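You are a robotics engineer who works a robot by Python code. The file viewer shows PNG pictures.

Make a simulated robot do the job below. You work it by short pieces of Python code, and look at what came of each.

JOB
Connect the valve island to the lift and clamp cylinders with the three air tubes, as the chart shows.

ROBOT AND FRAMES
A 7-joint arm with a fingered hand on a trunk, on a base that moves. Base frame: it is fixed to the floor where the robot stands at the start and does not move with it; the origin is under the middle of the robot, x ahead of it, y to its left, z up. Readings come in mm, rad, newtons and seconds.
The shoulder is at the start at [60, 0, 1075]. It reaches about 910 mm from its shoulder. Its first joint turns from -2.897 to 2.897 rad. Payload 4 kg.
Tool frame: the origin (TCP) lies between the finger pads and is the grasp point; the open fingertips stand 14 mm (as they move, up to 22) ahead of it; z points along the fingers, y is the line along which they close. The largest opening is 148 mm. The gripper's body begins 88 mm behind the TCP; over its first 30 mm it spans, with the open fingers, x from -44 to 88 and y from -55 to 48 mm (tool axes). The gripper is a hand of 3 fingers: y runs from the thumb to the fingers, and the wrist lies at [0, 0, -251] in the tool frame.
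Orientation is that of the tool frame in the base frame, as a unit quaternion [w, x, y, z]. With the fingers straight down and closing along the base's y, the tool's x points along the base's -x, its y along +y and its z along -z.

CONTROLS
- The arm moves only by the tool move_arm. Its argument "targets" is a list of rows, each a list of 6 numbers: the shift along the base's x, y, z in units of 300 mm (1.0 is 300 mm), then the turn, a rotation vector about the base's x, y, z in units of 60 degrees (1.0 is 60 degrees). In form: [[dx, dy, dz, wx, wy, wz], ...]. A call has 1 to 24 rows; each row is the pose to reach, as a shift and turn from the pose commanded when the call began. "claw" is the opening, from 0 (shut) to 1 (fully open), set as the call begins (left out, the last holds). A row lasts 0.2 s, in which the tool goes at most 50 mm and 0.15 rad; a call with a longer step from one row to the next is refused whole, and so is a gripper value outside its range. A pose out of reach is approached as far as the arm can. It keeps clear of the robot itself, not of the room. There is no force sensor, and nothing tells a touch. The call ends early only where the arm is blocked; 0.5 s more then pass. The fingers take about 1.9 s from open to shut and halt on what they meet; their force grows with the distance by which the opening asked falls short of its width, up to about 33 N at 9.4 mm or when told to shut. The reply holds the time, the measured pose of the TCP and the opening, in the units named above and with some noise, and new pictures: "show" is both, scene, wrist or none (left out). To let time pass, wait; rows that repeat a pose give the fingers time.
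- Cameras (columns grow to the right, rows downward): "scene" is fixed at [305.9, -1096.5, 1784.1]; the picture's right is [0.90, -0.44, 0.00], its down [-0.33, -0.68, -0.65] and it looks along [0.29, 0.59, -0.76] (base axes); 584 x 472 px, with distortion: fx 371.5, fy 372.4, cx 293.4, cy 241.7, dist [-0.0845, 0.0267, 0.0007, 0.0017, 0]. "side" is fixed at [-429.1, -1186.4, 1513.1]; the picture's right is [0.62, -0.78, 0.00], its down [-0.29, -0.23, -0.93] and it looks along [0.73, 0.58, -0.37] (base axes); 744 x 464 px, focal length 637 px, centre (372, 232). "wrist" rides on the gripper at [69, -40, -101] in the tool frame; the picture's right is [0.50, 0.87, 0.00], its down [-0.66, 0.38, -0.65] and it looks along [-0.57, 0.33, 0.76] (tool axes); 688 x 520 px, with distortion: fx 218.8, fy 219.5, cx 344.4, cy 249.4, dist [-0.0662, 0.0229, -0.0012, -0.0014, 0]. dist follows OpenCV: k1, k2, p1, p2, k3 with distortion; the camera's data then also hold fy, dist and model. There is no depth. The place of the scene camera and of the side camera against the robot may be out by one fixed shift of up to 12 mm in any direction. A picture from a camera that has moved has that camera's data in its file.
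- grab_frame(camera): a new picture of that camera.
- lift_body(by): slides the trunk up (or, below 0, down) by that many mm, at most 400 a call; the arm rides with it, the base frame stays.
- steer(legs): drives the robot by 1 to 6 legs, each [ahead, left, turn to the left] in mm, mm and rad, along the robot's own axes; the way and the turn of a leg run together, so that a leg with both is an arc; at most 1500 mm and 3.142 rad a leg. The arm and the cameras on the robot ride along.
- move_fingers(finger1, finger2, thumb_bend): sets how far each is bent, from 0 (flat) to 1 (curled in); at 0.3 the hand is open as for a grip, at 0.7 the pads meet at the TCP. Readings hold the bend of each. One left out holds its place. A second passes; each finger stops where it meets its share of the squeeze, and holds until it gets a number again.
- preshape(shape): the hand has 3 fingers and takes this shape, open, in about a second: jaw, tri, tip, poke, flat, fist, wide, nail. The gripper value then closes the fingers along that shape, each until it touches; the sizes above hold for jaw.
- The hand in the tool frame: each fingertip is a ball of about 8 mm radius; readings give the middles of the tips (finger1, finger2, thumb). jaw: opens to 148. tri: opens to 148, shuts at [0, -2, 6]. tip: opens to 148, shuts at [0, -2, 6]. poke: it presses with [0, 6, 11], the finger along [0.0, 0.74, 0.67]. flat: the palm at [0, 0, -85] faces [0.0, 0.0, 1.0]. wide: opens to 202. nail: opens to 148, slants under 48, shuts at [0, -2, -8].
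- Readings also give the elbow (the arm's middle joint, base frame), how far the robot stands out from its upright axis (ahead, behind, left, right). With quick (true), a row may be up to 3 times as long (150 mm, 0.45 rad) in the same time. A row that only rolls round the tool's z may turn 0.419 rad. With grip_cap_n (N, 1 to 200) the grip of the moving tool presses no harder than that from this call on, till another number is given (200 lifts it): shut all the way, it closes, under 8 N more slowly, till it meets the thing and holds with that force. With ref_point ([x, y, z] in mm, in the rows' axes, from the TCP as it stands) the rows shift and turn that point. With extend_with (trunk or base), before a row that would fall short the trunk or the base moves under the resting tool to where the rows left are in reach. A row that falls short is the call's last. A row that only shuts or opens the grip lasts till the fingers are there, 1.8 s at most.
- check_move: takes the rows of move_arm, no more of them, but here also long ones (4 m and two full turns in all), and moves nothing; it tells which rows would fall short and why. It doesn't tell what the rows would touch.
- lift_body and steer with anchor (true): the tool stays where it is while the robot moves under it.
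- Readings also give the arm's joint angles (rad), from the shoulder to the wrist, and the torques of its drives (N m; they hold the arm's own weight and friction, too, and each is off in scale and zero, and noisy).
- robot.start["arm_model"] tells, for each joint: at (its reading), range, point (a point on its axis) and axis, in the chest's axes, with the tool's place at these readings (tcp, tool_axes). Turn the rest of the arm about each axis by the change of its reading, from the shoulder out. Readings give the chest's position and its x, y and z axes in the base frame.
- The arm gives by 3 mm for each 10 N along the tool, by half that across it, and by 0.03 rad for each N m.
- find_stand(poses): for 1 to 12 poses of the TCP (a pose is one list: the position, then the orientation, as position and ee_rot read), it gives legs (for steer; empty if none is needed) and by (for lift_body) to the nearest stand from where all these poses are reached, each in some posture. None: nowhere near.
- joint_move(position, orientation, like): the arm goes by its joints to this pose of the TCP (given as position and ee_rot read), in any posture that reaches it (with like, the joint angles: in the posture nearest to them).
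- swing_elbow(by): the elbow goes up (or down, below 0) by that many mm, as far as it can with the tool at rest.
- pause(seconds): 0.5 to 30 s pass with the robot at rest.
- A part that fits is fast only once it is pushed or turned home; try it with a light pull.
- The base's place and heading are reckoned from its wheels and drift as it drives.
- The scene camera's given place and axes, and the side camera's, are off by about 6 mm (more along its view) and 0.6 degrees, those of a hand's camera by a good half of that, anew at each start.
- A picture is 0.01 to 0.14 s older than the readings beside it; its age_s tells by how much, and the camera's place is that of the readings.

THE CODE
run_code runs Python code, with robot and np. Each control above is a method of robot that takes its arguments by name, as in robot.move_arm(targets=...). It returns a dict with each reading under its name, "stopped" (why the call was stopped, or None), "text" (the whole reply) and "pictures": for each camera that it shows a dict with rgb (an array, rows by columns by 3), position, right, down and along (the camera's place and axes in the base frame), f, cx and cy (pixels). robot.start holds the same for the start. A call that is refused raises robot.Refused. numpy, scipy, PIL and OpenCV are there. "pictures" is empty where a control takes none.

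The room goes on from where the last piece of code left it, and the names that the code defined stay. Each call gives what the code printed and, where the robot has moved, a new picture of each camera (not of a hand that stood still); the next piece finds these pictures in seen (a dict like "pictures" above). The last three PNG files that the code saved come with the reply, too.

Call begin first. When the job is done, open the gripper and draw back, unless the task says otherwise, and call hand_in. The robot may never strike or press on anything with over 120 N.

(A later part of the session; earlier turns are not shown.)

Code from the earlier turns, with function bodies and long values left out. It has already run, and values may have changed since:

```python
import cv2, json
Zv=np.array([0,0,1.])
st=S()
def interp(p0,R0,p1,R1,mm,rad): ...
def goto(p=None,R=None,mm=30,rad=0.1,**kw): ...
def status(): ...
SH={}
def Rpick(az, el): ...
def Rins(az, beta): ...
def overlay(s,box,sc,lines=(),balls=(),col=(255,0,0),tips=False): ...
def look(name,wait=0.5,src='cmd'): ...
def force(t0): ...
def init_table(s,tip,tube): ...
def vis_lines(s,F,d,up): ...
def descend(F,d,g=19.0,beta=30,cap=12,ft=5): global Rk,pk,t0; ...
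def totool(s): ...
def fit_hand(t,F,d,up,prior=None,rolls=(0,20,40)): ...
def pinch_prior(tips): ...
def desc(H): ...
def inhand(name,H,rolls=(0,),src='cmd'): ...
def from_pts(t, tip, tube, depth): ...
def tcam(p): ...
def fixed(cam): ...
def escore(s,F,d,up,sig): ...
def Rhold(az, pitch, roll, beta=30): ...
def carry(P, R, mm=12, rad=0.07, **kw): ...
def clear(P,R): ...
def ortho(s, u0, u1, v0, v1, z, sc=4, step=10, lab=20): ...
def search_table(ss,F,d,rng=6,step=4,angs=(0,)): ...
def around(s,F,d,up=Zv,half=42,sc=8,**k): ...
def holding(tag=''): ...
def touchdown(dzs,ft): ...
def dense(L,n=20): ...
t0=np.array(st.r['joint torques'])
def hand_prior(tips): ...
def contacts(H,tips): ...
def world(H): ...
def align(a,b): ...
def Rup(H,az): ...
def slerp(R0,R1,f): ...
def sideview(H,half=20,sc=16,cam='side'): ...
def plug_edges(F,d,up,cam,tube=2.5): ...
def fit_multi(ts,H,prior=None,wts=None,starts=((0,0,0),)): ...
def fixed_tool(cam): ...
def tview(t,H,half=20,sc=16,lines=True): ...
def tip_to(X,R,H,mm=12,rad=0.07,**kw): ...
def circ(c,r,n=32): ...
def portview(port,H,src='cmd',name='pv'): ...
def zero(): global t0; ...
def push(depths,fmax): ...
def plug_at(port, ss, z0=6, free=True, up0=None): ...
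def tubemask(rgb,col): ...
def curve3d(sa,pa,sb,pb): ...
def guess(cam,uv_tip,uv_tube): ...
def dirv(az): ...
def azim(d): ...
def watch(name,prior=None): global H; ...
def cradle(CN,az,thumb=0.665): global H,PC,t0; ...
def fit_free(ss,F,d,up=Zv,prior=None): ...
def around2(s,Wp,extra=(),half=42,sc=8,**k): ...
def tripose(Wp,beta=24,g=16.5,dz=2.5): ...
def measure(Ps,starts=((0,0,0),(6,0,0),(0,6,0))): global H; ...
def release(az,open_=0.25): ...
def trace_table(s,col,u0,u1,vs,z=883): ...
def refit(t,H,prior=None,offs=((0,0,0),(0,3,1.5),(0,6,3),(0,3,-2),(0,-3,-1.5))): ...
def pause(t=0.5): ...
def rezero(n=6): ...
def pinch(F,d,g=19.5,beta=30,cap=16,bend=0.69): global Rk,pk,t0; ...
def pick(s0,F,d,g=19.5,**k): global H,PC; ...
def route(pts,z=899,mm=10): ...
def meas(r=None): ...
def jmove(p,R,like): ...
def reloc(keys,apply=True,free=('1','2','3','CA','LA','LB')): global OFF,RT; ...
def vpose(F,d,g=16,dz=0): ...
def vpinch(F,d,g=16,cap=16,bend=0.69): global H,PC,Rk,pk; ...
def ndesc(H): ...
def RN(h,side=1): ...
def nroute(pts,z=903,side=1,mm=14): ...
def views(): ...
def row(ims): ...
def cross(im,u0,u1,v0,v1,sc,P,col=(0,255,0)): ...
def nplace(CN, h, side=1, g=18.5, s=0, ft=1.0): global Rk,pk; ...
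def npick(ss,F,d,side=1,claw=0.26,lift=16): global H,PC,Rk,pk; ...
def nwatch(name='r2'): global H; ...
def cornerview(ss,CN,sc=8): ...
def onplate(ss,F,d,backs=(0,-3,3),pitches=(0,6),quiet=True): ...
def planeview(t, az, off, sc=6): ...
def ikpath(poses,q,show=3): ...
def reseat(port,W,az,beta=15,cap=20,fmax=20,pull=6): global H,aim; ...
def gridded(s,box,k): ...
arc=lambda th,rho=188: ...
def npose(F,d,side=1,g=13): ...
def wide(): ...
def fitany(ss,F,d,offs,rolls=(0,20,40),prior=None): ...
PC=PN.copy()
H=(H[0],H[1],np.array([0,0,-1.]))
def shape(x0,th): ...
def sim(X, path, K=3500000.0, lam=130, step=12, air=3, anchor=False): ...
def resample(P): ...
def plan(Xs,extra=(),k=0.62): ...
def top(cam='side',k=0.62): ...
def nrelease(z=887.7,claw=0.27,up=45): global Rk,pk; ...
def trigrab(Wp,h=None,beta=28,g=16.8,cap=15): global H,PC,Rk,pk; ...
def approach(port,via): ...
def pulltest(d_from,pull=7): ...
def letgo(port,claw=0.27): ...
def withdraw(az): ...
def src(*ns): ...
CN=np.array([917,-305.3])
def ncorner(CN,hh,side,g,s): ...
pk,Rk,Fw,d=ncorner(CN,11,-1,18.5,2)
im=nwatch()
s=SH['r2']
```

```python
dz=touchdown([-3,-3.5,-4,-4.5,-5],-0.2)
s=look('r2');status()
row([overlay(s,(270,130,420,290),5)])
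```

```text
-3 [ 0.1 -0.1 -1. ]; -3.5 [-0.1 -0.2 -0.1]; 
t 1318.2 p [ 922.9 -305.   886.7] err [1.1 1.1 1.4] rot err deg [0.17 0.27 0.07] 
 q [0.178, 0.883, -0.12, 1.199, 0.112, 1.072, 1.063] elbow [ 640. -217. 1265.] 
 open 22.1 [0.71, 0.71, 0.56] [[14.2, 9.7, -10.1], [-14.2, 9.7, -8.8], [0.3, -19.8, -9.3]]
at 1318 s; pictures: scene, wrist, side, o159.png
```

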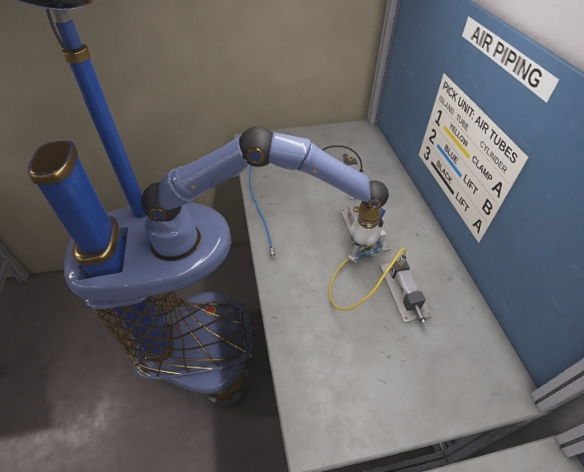

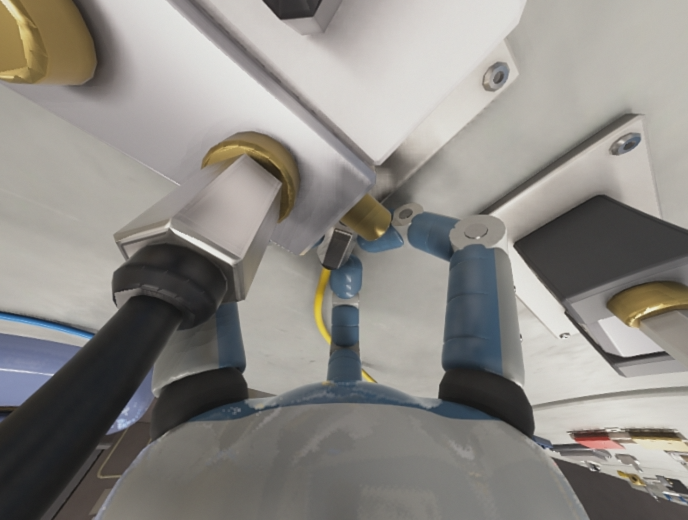

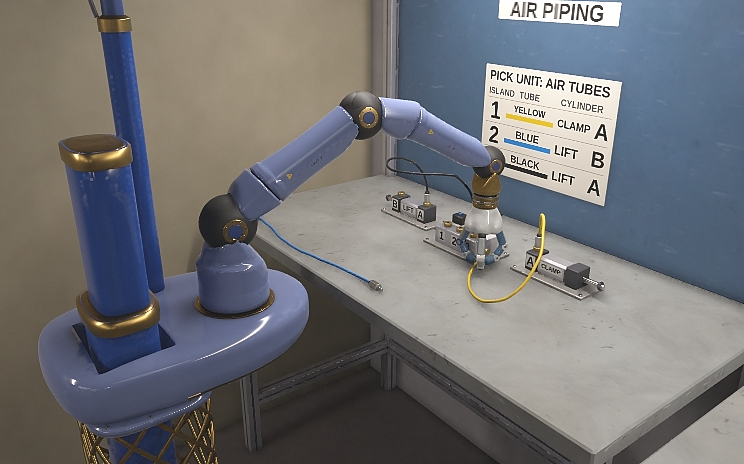

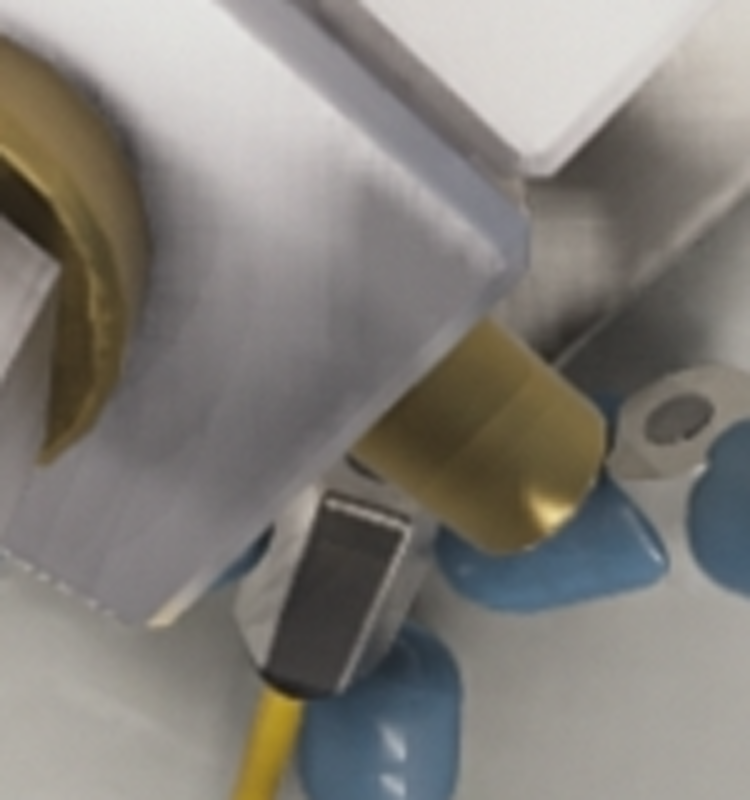

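```python
ims=[]
for c in (0.19,0.235):
    goto(claw=c);pause(1.0);s=look('r2');print(force(t0).round(1),st.r['opening'],st.r['fingertips']);ims.append(overlay(s,(270,150,420,310),5))
row(ims)
```

```text
[-0.1  0.2  1. ] 27.8 [[18.9, 10.9, -7.9], [-19.4, 11.6, -7.4], [0.0, -23.0, -7.9]]
[-0.1  0.4  1. ] 35.2 [[21.6, 13.6, -8.4], [-22.4, 13.1, -8.2], [-0.3, -25.7, -7.9]]
at 1324 s; pictures: scene, wrist, side, o160.png
```

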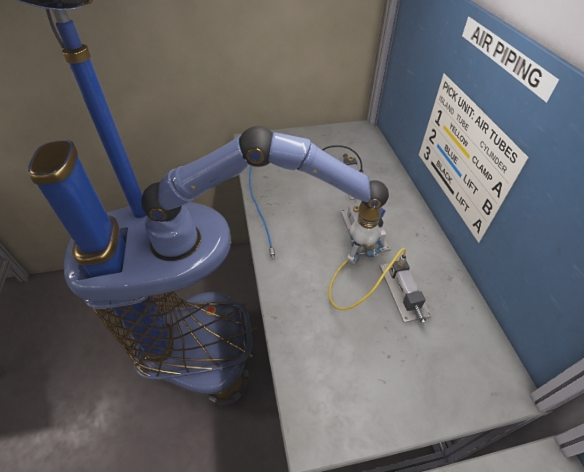

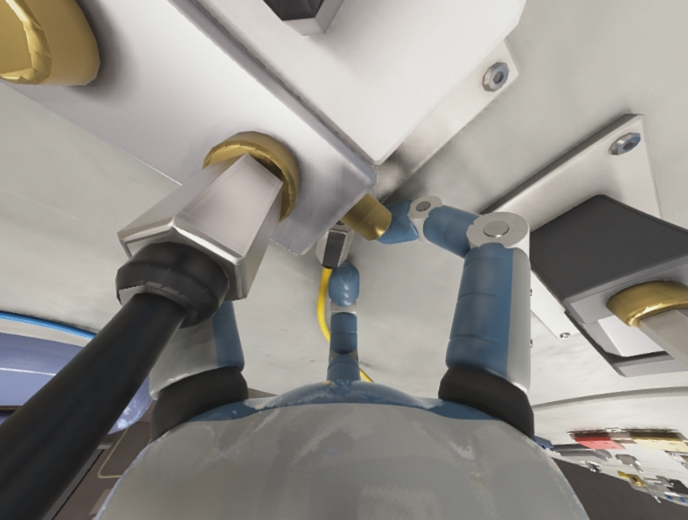

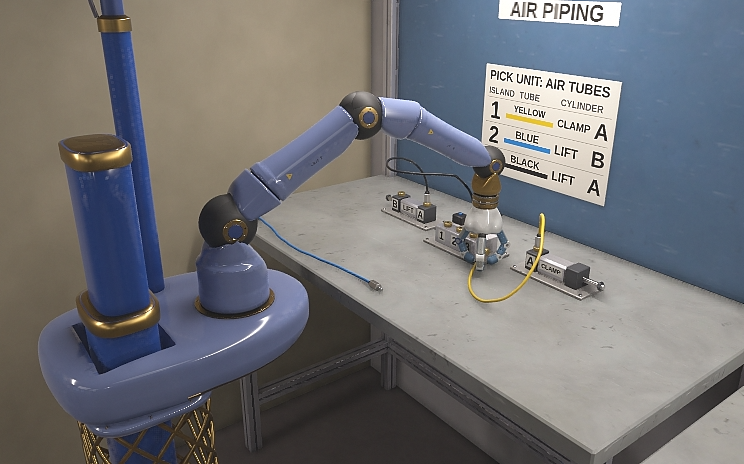

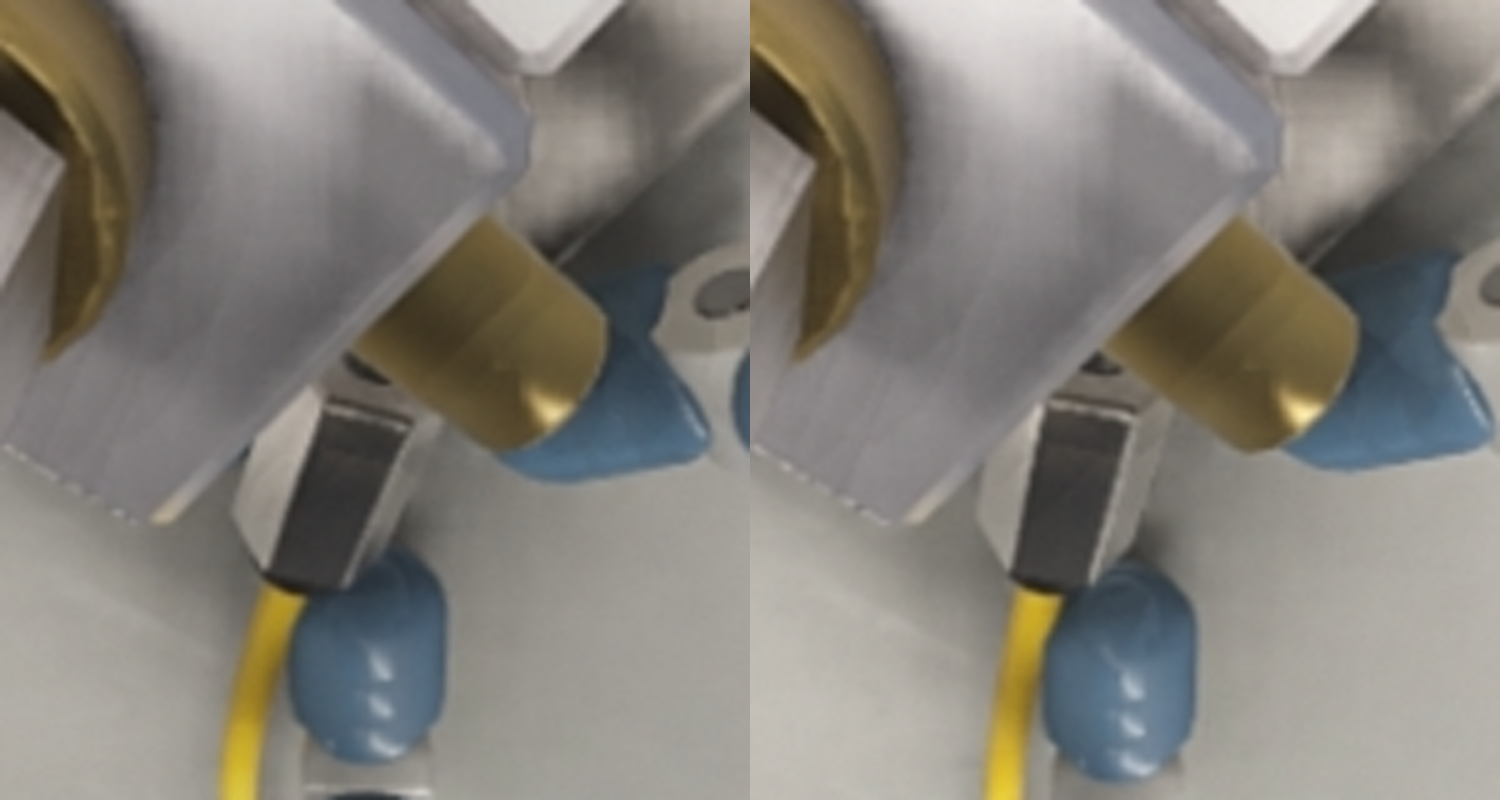

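```python
ims=[]
p0=st.p.copy()
goto(p0+[0,-1.5,3],mm=2);s=look('r2');ims.append(overlay(s,(270,150,420,310),4))
goto(p0+[0,-3,9],mm=2);s=look('r2');ims.append(overlay(s,(270,150,420,310),4))
goto(p0+[-2,-4,20],mm=3);s1=look('v1');ims.append(overlay(s1,(270,150,420,310),4))
row(ims)
goto(p0+[-22,-12,28],mm=8);s2=look('v2')
Wp=onplate([s1,s2],np.r_[CN+dirv(38)[:2]*18.5,895.8],dirv(38),backs=(0,-2,2))
row([around(s1,*Wp),around(s2,*Wp)])
```

```text
8.0 [ 932.2 -294.   895.3] [ 0.877  0.48  -0.006] [-0.03  0.06  1.  ] az 28.7
8.0 [ 932.2 -294.1  895.1] [ 0.878  0.479 -0.012] [-0.02  0.06  1.  ] az 28.6
7.99 [ 932.9 -293.7  896. ] [0.878 0.478 0.023] [-0.06  0.06  1.  ] az 28.5
apex behind face 18.8 left of axis -2.6
at 1330 s; pictures: scene, wrist, side, o161.png, o162.png
```

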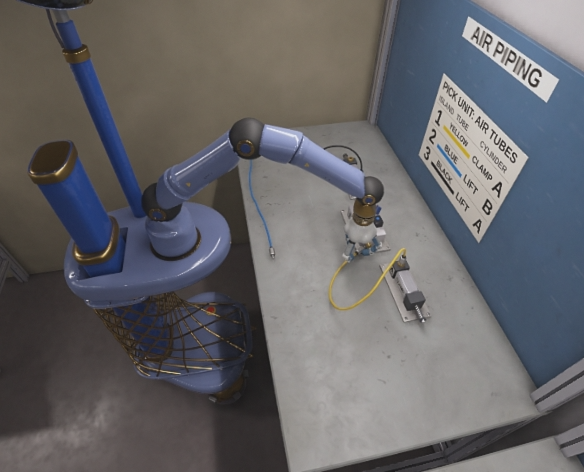

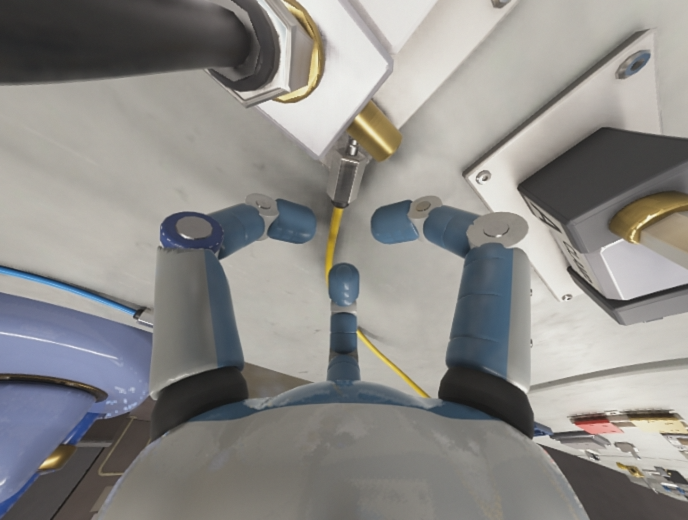

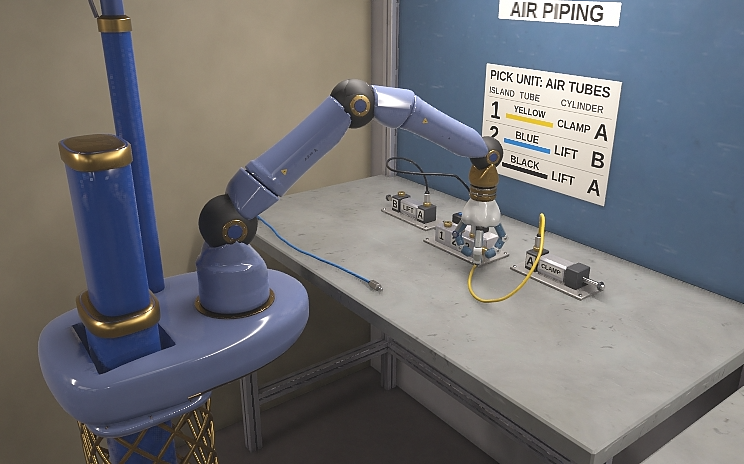

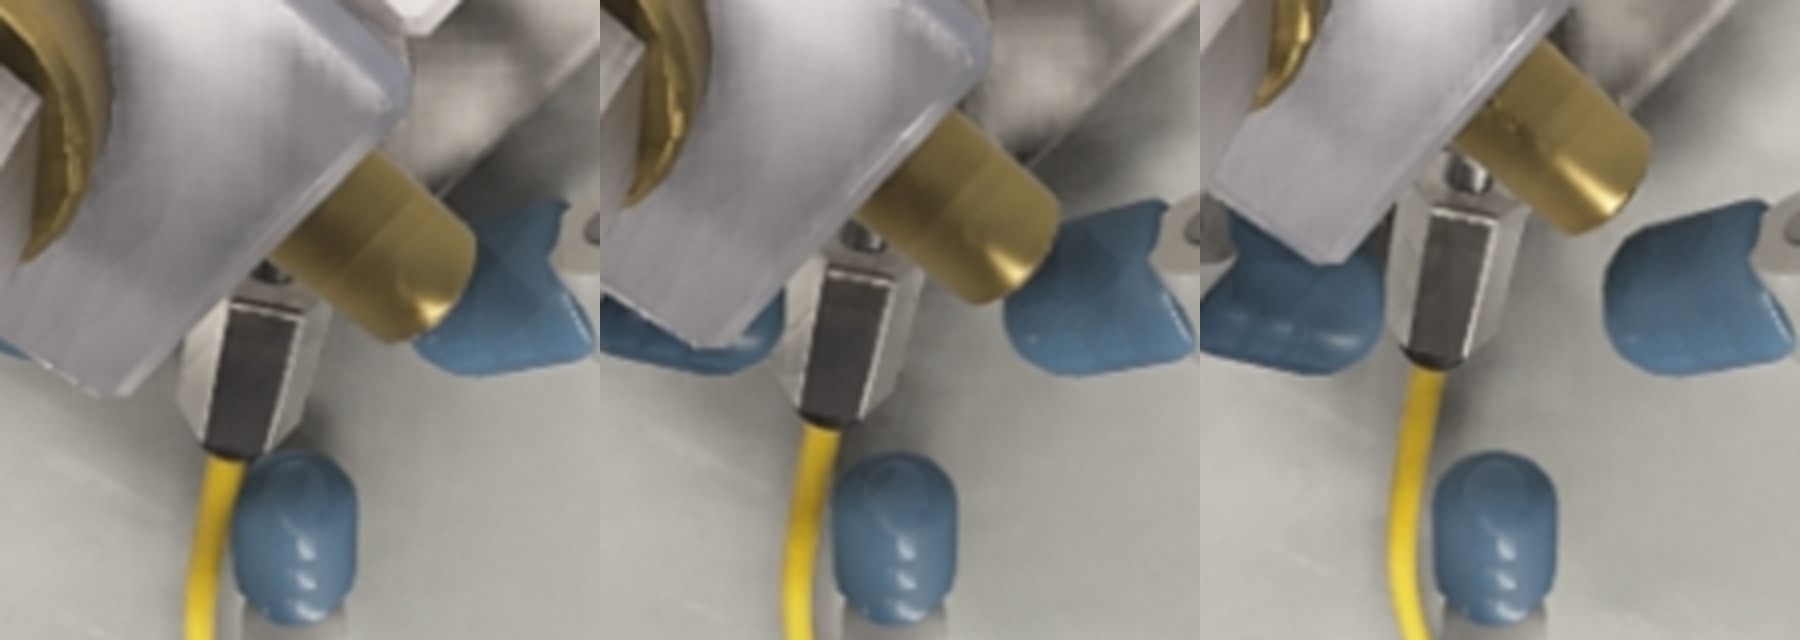

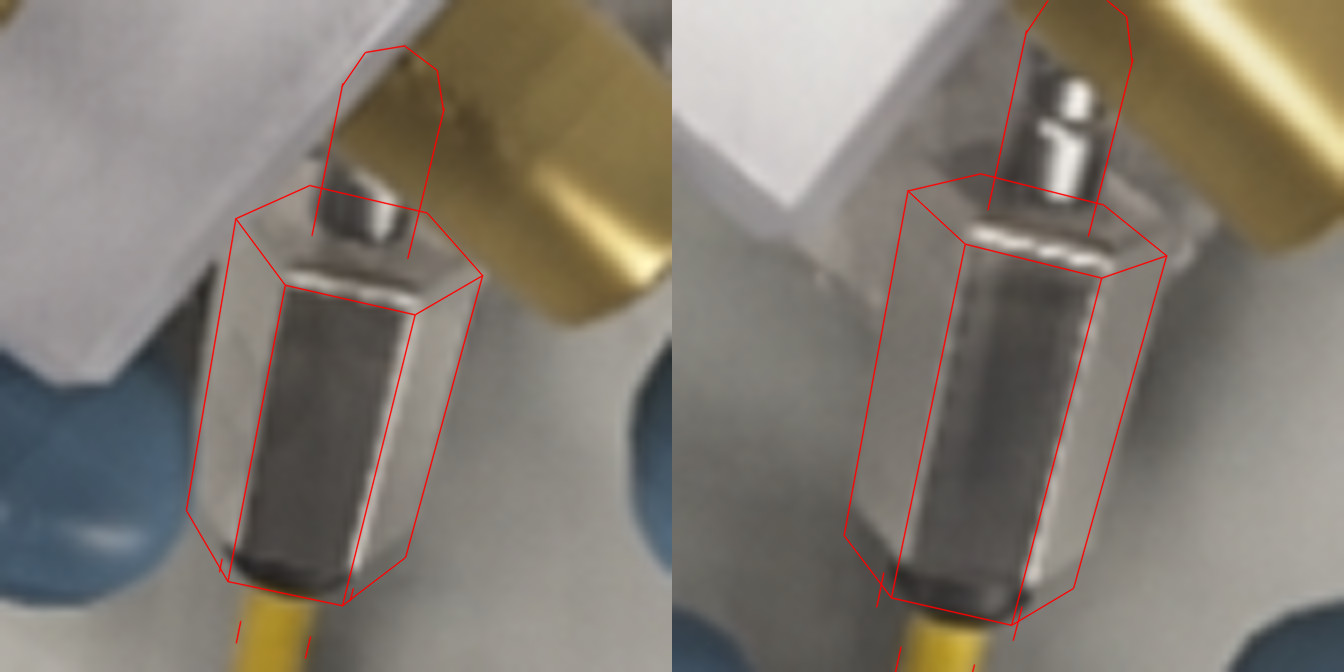

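```python
goto(st.p+[-30,-8,15],mm=10);goto(np.array([830,-330,990.]),mm=20)
h=28.6;Wh=(np.r_[Wp[0][:2]+dirv(h)[:2]*0.5,895.8],dirv(h),Zv)
pk,Rk=tripose(Wh,beta=28,g=17.3)
P=[(np.array([830,-335,990.]),Rins(h,0)),(np.array([850,-340,960.]),Rpick(h,65)),(pk-dirv(h)*50+[0,0,24],Rk),(pk,Rk)]
way=[];a=(st.p,st.R)
for b in P: way+=interp(*a,*b,30,0.15);a=b
qs=ikpath(way,np.array(st.r['joint angles']))
st.r=robot.preshape(shape='tri');goto(claw=0.21,grip_cap_n=15);status()
```

```text
0 [ 830. -331.  990.] [ 0.23  0.5  -0.16  1.55  0.08  1.1   1.11] 0.0
3 [ 830. -332.  990.] [ 0.23  0.5  -0.16  1.54  0.09  1.1   1.52] 0.0
6 [ 830. -334.  990.] [ 0.23  0.51 -0.16  1.54  0.09  1.1   1.94] 0.0
9 [ 837. -337.  980.] [ 0.29  0.48 -0.16  1.63  0.23  0.96  2.09] 0.0
12 [ 854. -338.  953.] [ 0.46  0.47 -0.13  1.86  0.9   0.73  1.4 ] 0.0
15 [ 865. -331.  932.] [ 0.6   0.6  -0.11  1.99  1.55  0.91  0.69] 0.0
18 [ 913. -305.  901.] [ 0.53  0.77 -0.09  1.92  1.78  0.99  0.52] 0.0
t 1335.6 p [ 829.1 -329.3  991.3] err [-0.9  0.7  1.3] rot err deg [0.42 0.21 0.07] 
 q [0.227, 0.513, -0.155, 1.525, 0.089, 1.117, 0.97] elbow [ 552. -212. 1352.] 
 open 29.4 [0.67, 0.67, 0.62] [[13.8, 8.1, 2.9], [-14.4, 8.5, 3.6], [0.5, -20.9, 3.9]]
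at 1336 s; pictures: scene, wrist, side
```

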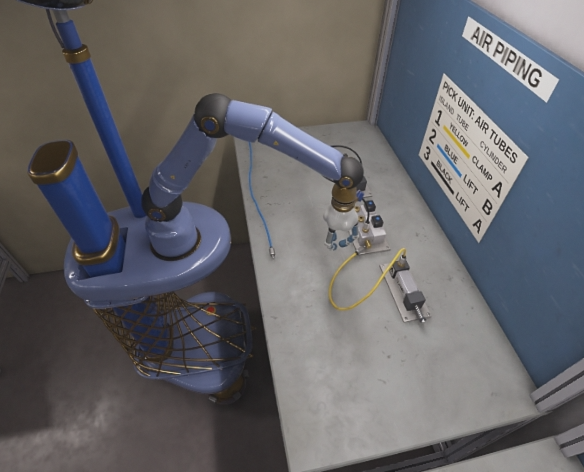

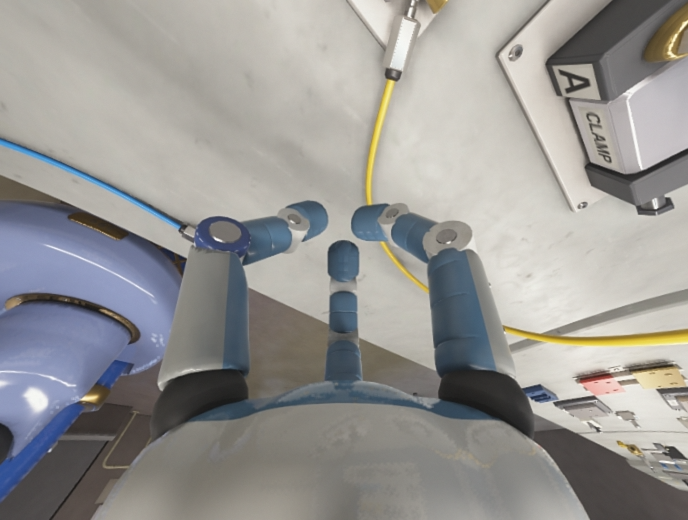

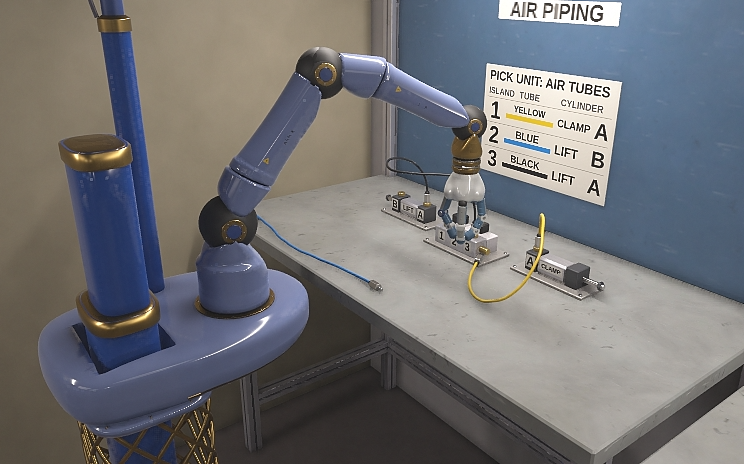

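```python
for p,R in P[:3]: goto(p,R,mm=20,rad=0.11)
s1=look('v1');goto(pk-dirv(h)*20+[0,0,12],Rk,mm=8);s2=look('v2');status()
Wp=onplate([s1,s2],Wp[0],Wp[1],backs=(0,-2,2))
row([around(s1,*Wp),around(s2,*Wp),views()[1]])
```

```text
t 1343.8 p [ 893.6 -313.4  914.7] err [-1.7  0.7  1.6] rot err deg [0.32 0.23 0.13] 
 q [0.801, 0.742, 0.197, 1.944, 1.642, 0.841, 0.522] elbow [ 542. -340. 1304.] 
 open 30.9 [0.62, 0.62, 0.62] [[21.9, 12.2, 5.6], [-20.0, 12.5, 5.7], [0.0, -22.5, 6.0]]
10.02 [ 932.7 -294.2  895.9] [0.865 0.501 0.003] [ 0.02 -0.05  1.  ] az 30.1
10.02 [ 932.7 -294.3  895.9] [0.865 0.501 0.003] [ 0.02 -0.04  1.  ] az 30.1
10.02 [ 932.7 -294.2  895.9] [0.866 0.5   0.004] [ 0.02 -0.05  1.  ] az 30.0
apex behind face 19.1 left of axis -1.7
at 1344 s; pictures: scene, wrist, side, o163.png
```

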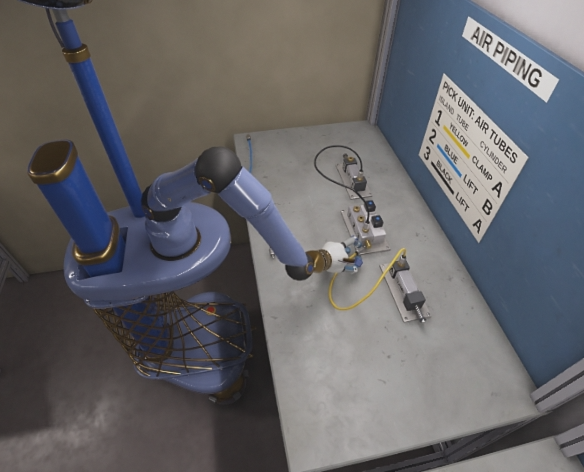

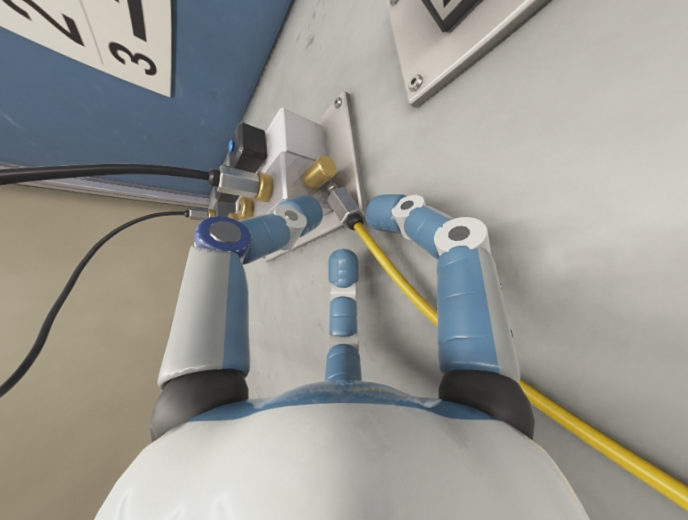

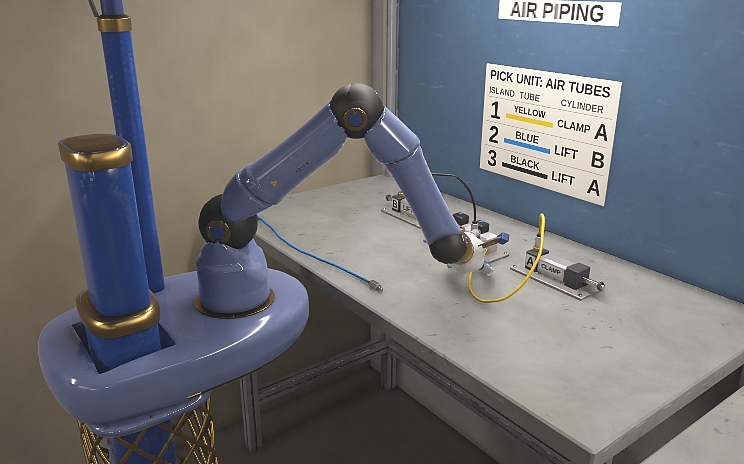

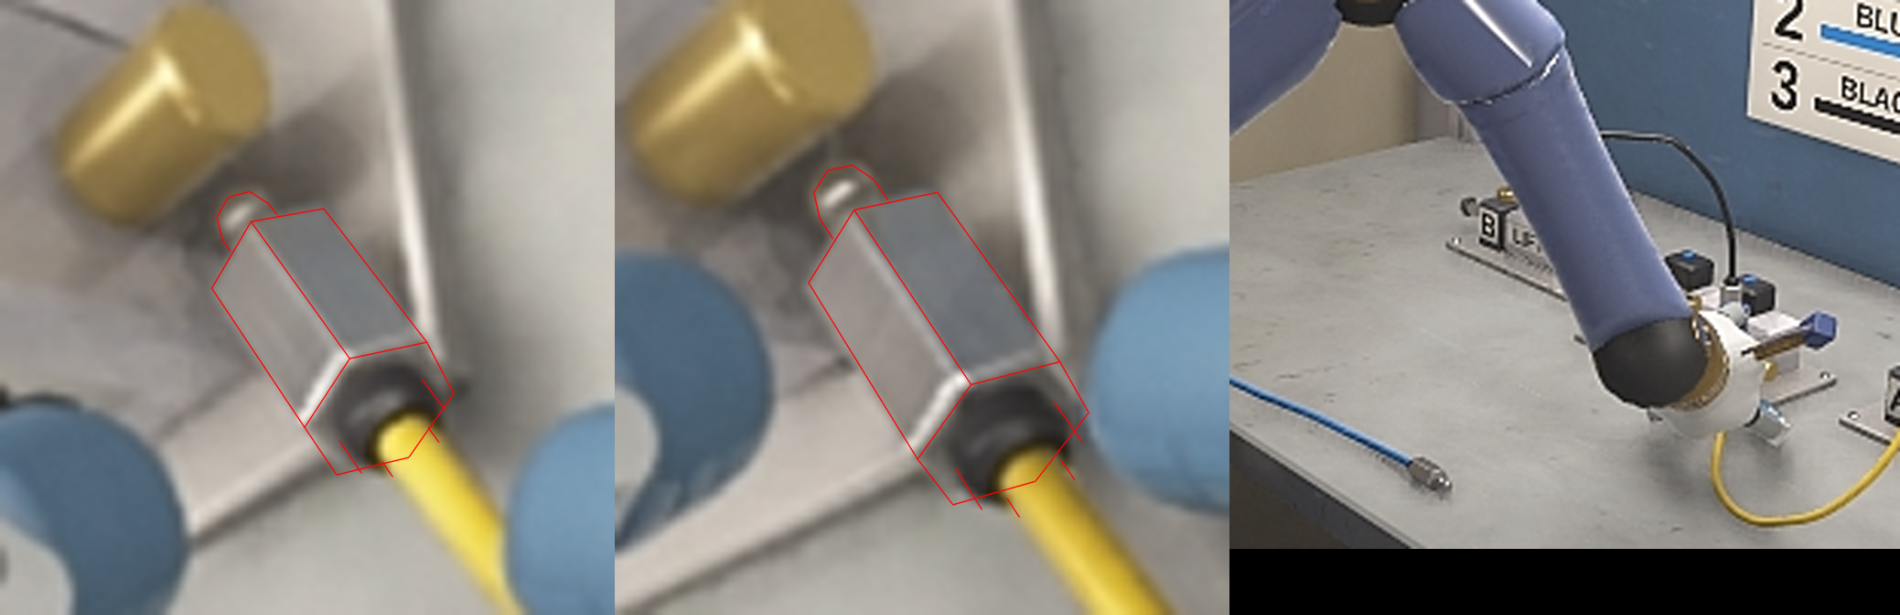

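```python
h=30.0
ims=trigrab(Wp,h,g=17.3)
if ims: row(ims)
```

```text
7 [-0.2  0.1 -0.1]; 5 [-0.   0.  -0.2]; 4 [-0.3 -0.  -0.1]; 3 [-0.  -0.1 -0.1]; 2 [-0.3 -0.  -0.1]; 1 [ 0.  -0.  -0.3]; 0 [-0.1 -0.1 -0. ]; -1 [ 0.4 -0.1  0.4]; 
[0.2 0.3 0.7] [[11.6, 5.8, 5.0], [-14.6, 7.6, 5.0], [0.2, -12.3, 5.1]]
r4 score 6.6 F [ 7.5 -7.  20.6] d [ 0.413 -0.45   0.792] beta 29.6 side 24.4 tip [ 13.5 -13.5  32.1] [(12.4, -16.5), (12.5, -28.1), (12.5, -13.0)] [[11.6, 5.8, 5.0], [-14.6, 7.6, 5.0], [0.2, -12.3, 5.1]]
r5 score 7.2 F [ 3.2 -5.5 25.2] d [ 0.198 -0.407  0.892] beta 24.6 side 11.4 tip [  6.1 -11.4  38.2] [(12.9, -21.0), (13.2, -26.9), (13.5, -16.2)] [[11.6, 5.8, 5.0], [-14.6, 7.6, 5.0], [-1.3, -11.2, 5.5]]
at 1358 s; pictures: scene, wrist, side, o164.png
```

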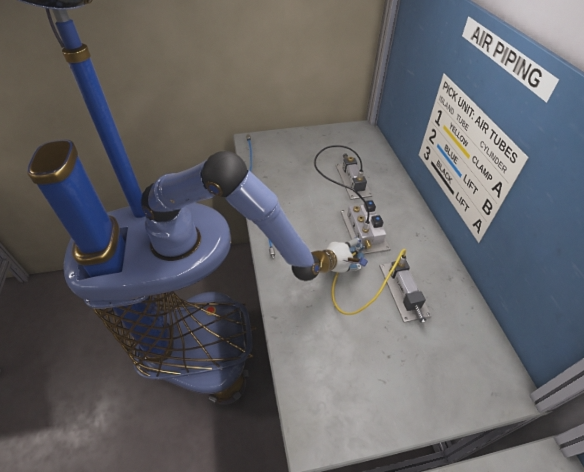

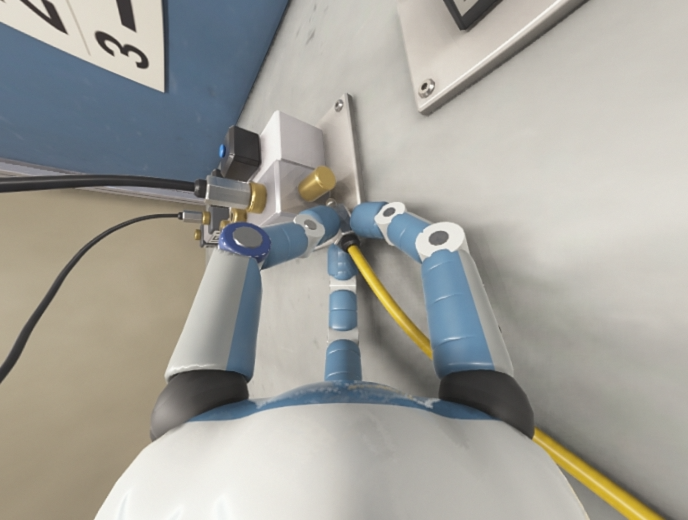

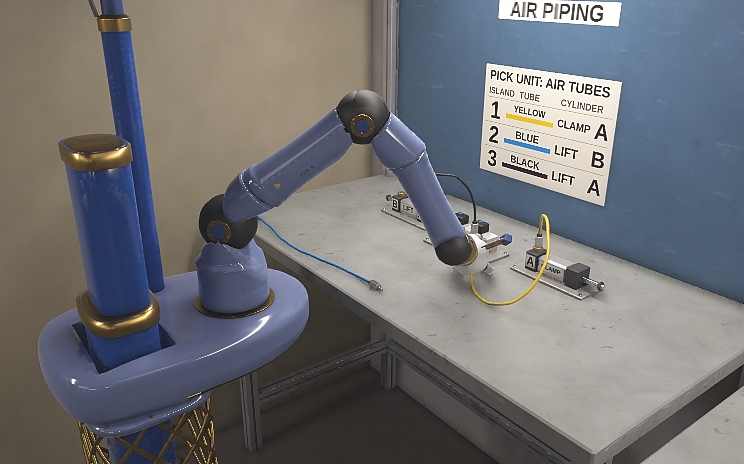

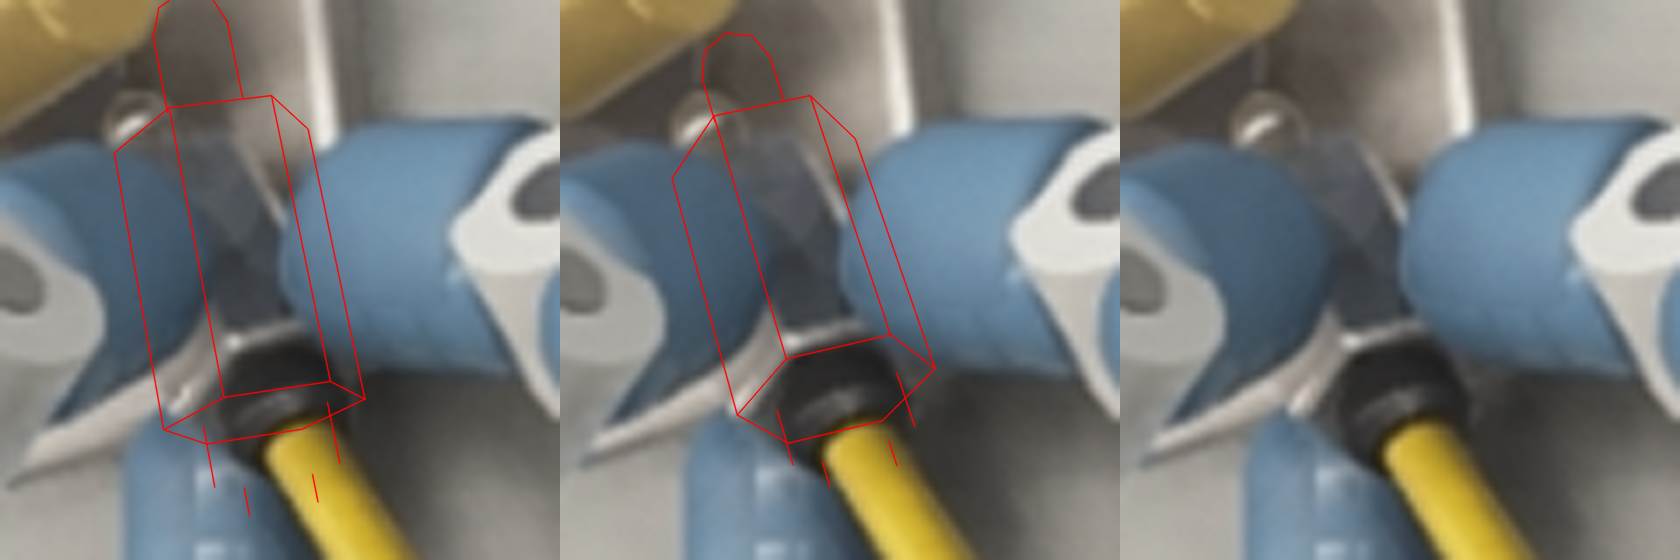

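```python
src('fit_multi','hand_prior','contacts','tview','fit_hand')
H=(np.array([-1,-2.3,22.6]),np.array([0,-.4,.916]),np.array([0,-1.,0]))
P0=st.p+st.R@PC
carry(P0-dirv(h)*25+[0,0,2],st.R,mm=6);carry(P0-dirv(h)*45+[0,0,40],st.R,mm=10)
ims=measure([None,P0-dirv(h)*55+[0,0,70]],starts=((0,0,0),(-6,0,0),(0,6,0)));print(desc(H))
row(ims)
```

```text
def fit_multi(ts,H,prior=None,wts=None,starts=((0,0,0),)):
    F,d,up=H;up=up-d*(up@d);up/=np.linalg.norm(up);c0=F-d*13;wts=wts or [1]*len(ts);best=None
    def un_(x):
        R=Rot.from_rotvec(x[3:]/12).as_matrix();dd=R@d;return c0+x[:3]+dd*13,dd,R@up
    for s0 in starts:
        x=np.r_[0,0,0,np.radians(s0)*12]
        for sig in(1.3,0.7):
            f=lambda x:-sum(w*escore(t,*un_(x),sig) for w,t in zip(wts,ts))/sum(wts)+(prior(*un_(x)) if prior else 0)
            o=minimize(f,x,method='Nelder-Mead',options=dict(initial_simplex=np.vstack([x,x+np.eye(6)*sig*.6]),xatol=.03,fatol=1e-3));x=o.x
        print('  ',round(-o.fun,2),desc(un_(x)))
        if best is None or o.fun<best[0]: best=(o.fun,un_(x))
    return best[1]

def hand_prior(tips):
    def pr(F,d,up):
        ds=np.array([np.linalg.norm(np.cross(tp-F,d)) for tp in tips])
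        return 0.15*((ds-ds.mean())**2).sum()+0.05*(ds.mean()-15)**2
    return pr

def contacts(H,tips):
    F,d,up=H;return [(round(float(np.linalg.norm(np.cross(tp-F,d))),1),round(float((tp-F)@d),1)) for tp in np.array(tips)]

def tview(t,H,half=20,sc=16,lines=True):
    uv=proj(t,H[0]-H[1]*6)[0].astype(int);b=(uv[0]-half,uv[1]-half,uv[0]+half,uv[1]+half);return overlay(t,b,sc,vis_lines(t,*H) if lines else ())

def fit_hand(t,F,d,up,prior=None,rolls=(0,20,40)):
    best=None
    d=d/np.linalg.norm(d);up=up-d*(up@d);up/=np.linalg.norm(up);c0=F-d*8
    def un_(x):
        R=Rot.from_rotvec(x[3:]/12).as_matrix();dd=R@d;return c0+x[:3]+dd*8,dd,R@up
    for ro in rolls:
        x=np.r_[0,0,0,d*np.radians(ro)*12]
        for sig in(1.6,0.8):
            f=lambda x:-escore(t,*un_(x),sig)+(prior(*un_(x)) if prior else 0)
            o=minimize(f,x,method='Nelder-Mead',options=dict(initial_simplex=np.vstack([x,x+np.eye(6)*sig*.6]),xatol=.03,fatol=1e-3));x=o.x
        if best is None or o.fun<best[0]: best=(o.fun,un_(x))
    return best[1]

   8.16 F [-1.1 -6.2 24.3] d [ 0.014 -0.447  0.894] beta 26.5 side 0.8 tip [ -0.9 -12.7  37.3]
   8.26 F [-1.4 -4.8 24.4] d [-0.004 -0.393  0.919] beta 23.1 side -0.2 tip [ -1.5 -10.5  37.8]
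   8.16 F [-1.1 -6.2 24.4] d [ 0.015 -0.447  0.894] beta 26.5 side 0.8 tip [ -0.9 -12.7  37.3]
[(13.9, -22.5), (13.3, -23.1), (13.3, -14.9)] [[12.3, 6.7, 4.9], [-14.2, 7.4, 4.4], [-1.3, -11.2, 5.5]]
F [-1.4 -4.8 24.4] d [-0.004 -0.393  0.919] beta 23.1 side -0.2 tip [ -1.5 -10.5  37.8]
at 1363 s; pictures: scene, wrist, side, o165.png
```

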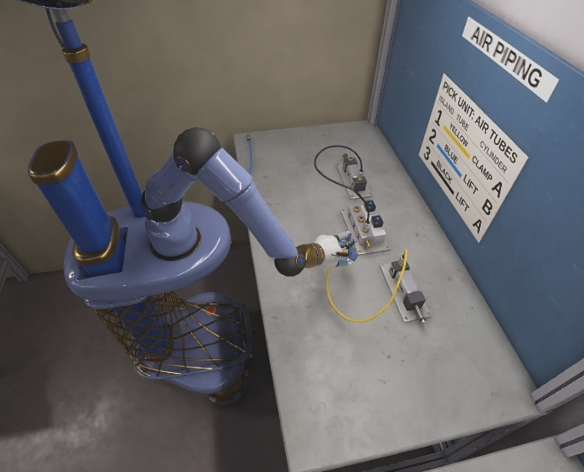

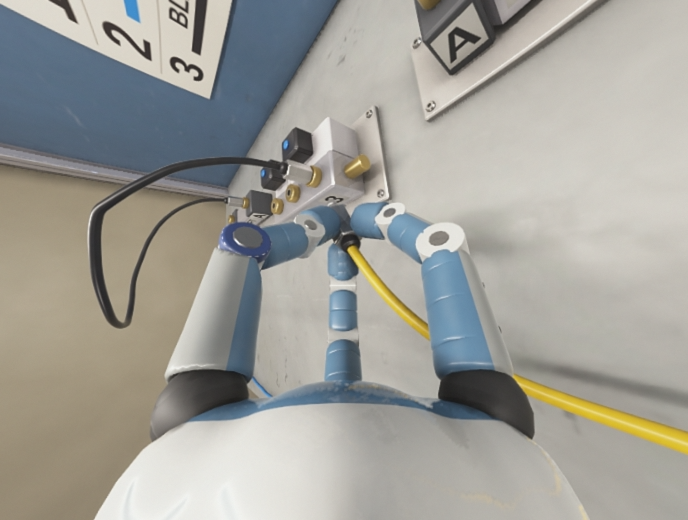

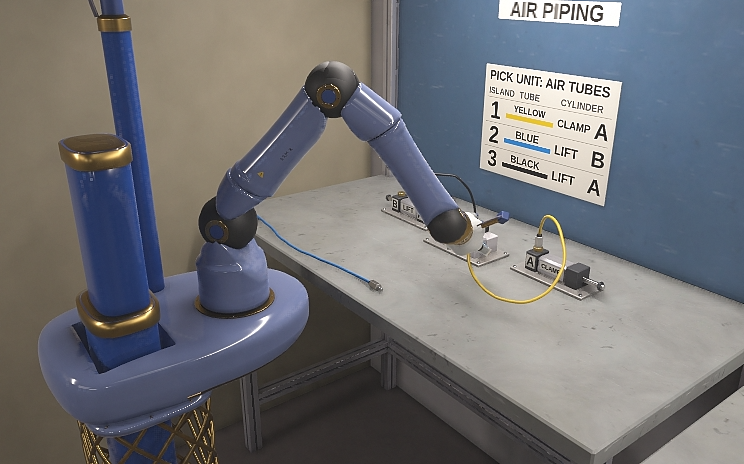

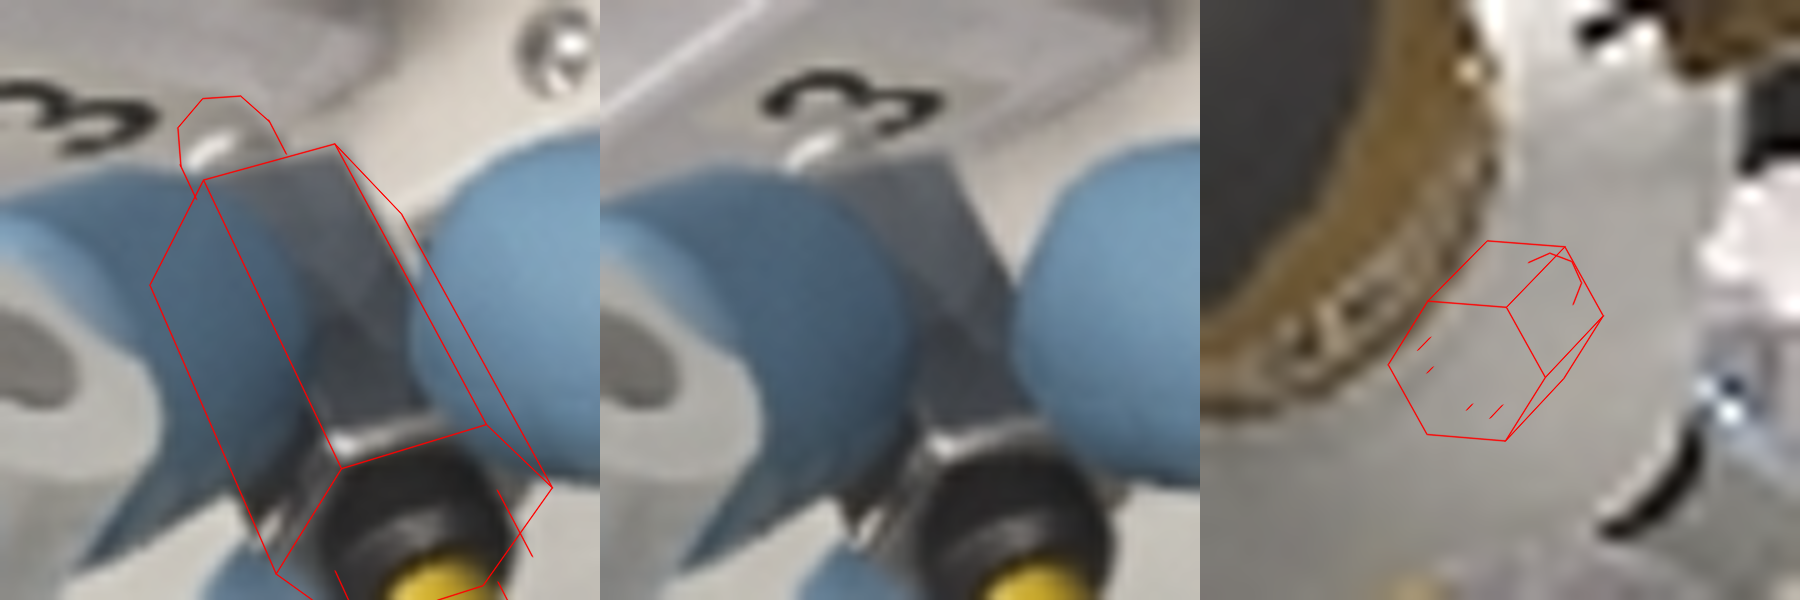

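```python
sc_=fixed('scene');sd_=fixed('side');w_=look('bl')
im=cv2.resize(sc_['rgb'][135:235,300:400],None,fx=9,fy=9,interpolation=cv2.INTER_CUBIC).copy()
for x in range(300,400,10): cv2.putText(im,str(x),((x-300)*9,12),0,.45,(255,0,0),1);cv2.line(im,((x-300)*9+4,14),((x-300)*9+4,22),(255,0,0))
for y in range(140,235,10): cv2.putText(im,str(y),(12,(y-135)*9+9),0,.45,(255,0,0),1);cv2.line(im,(0,(y-135)*9+4),(9,(y-135)*9+4),(255,0,0))
row([im,ortho(sc_,750,1100,-330,120,1085,2,step=25,lab=50)])
row([ortho(w_,750,1100,-330,120,1085,2,step=25,lab=50),ortho(sd_,750,1100,-330,120,1085,2,step=25,lab=50)])
```

```text
at 1364 s; pictures: scene, wrist, side, o166.png, o167.png
```

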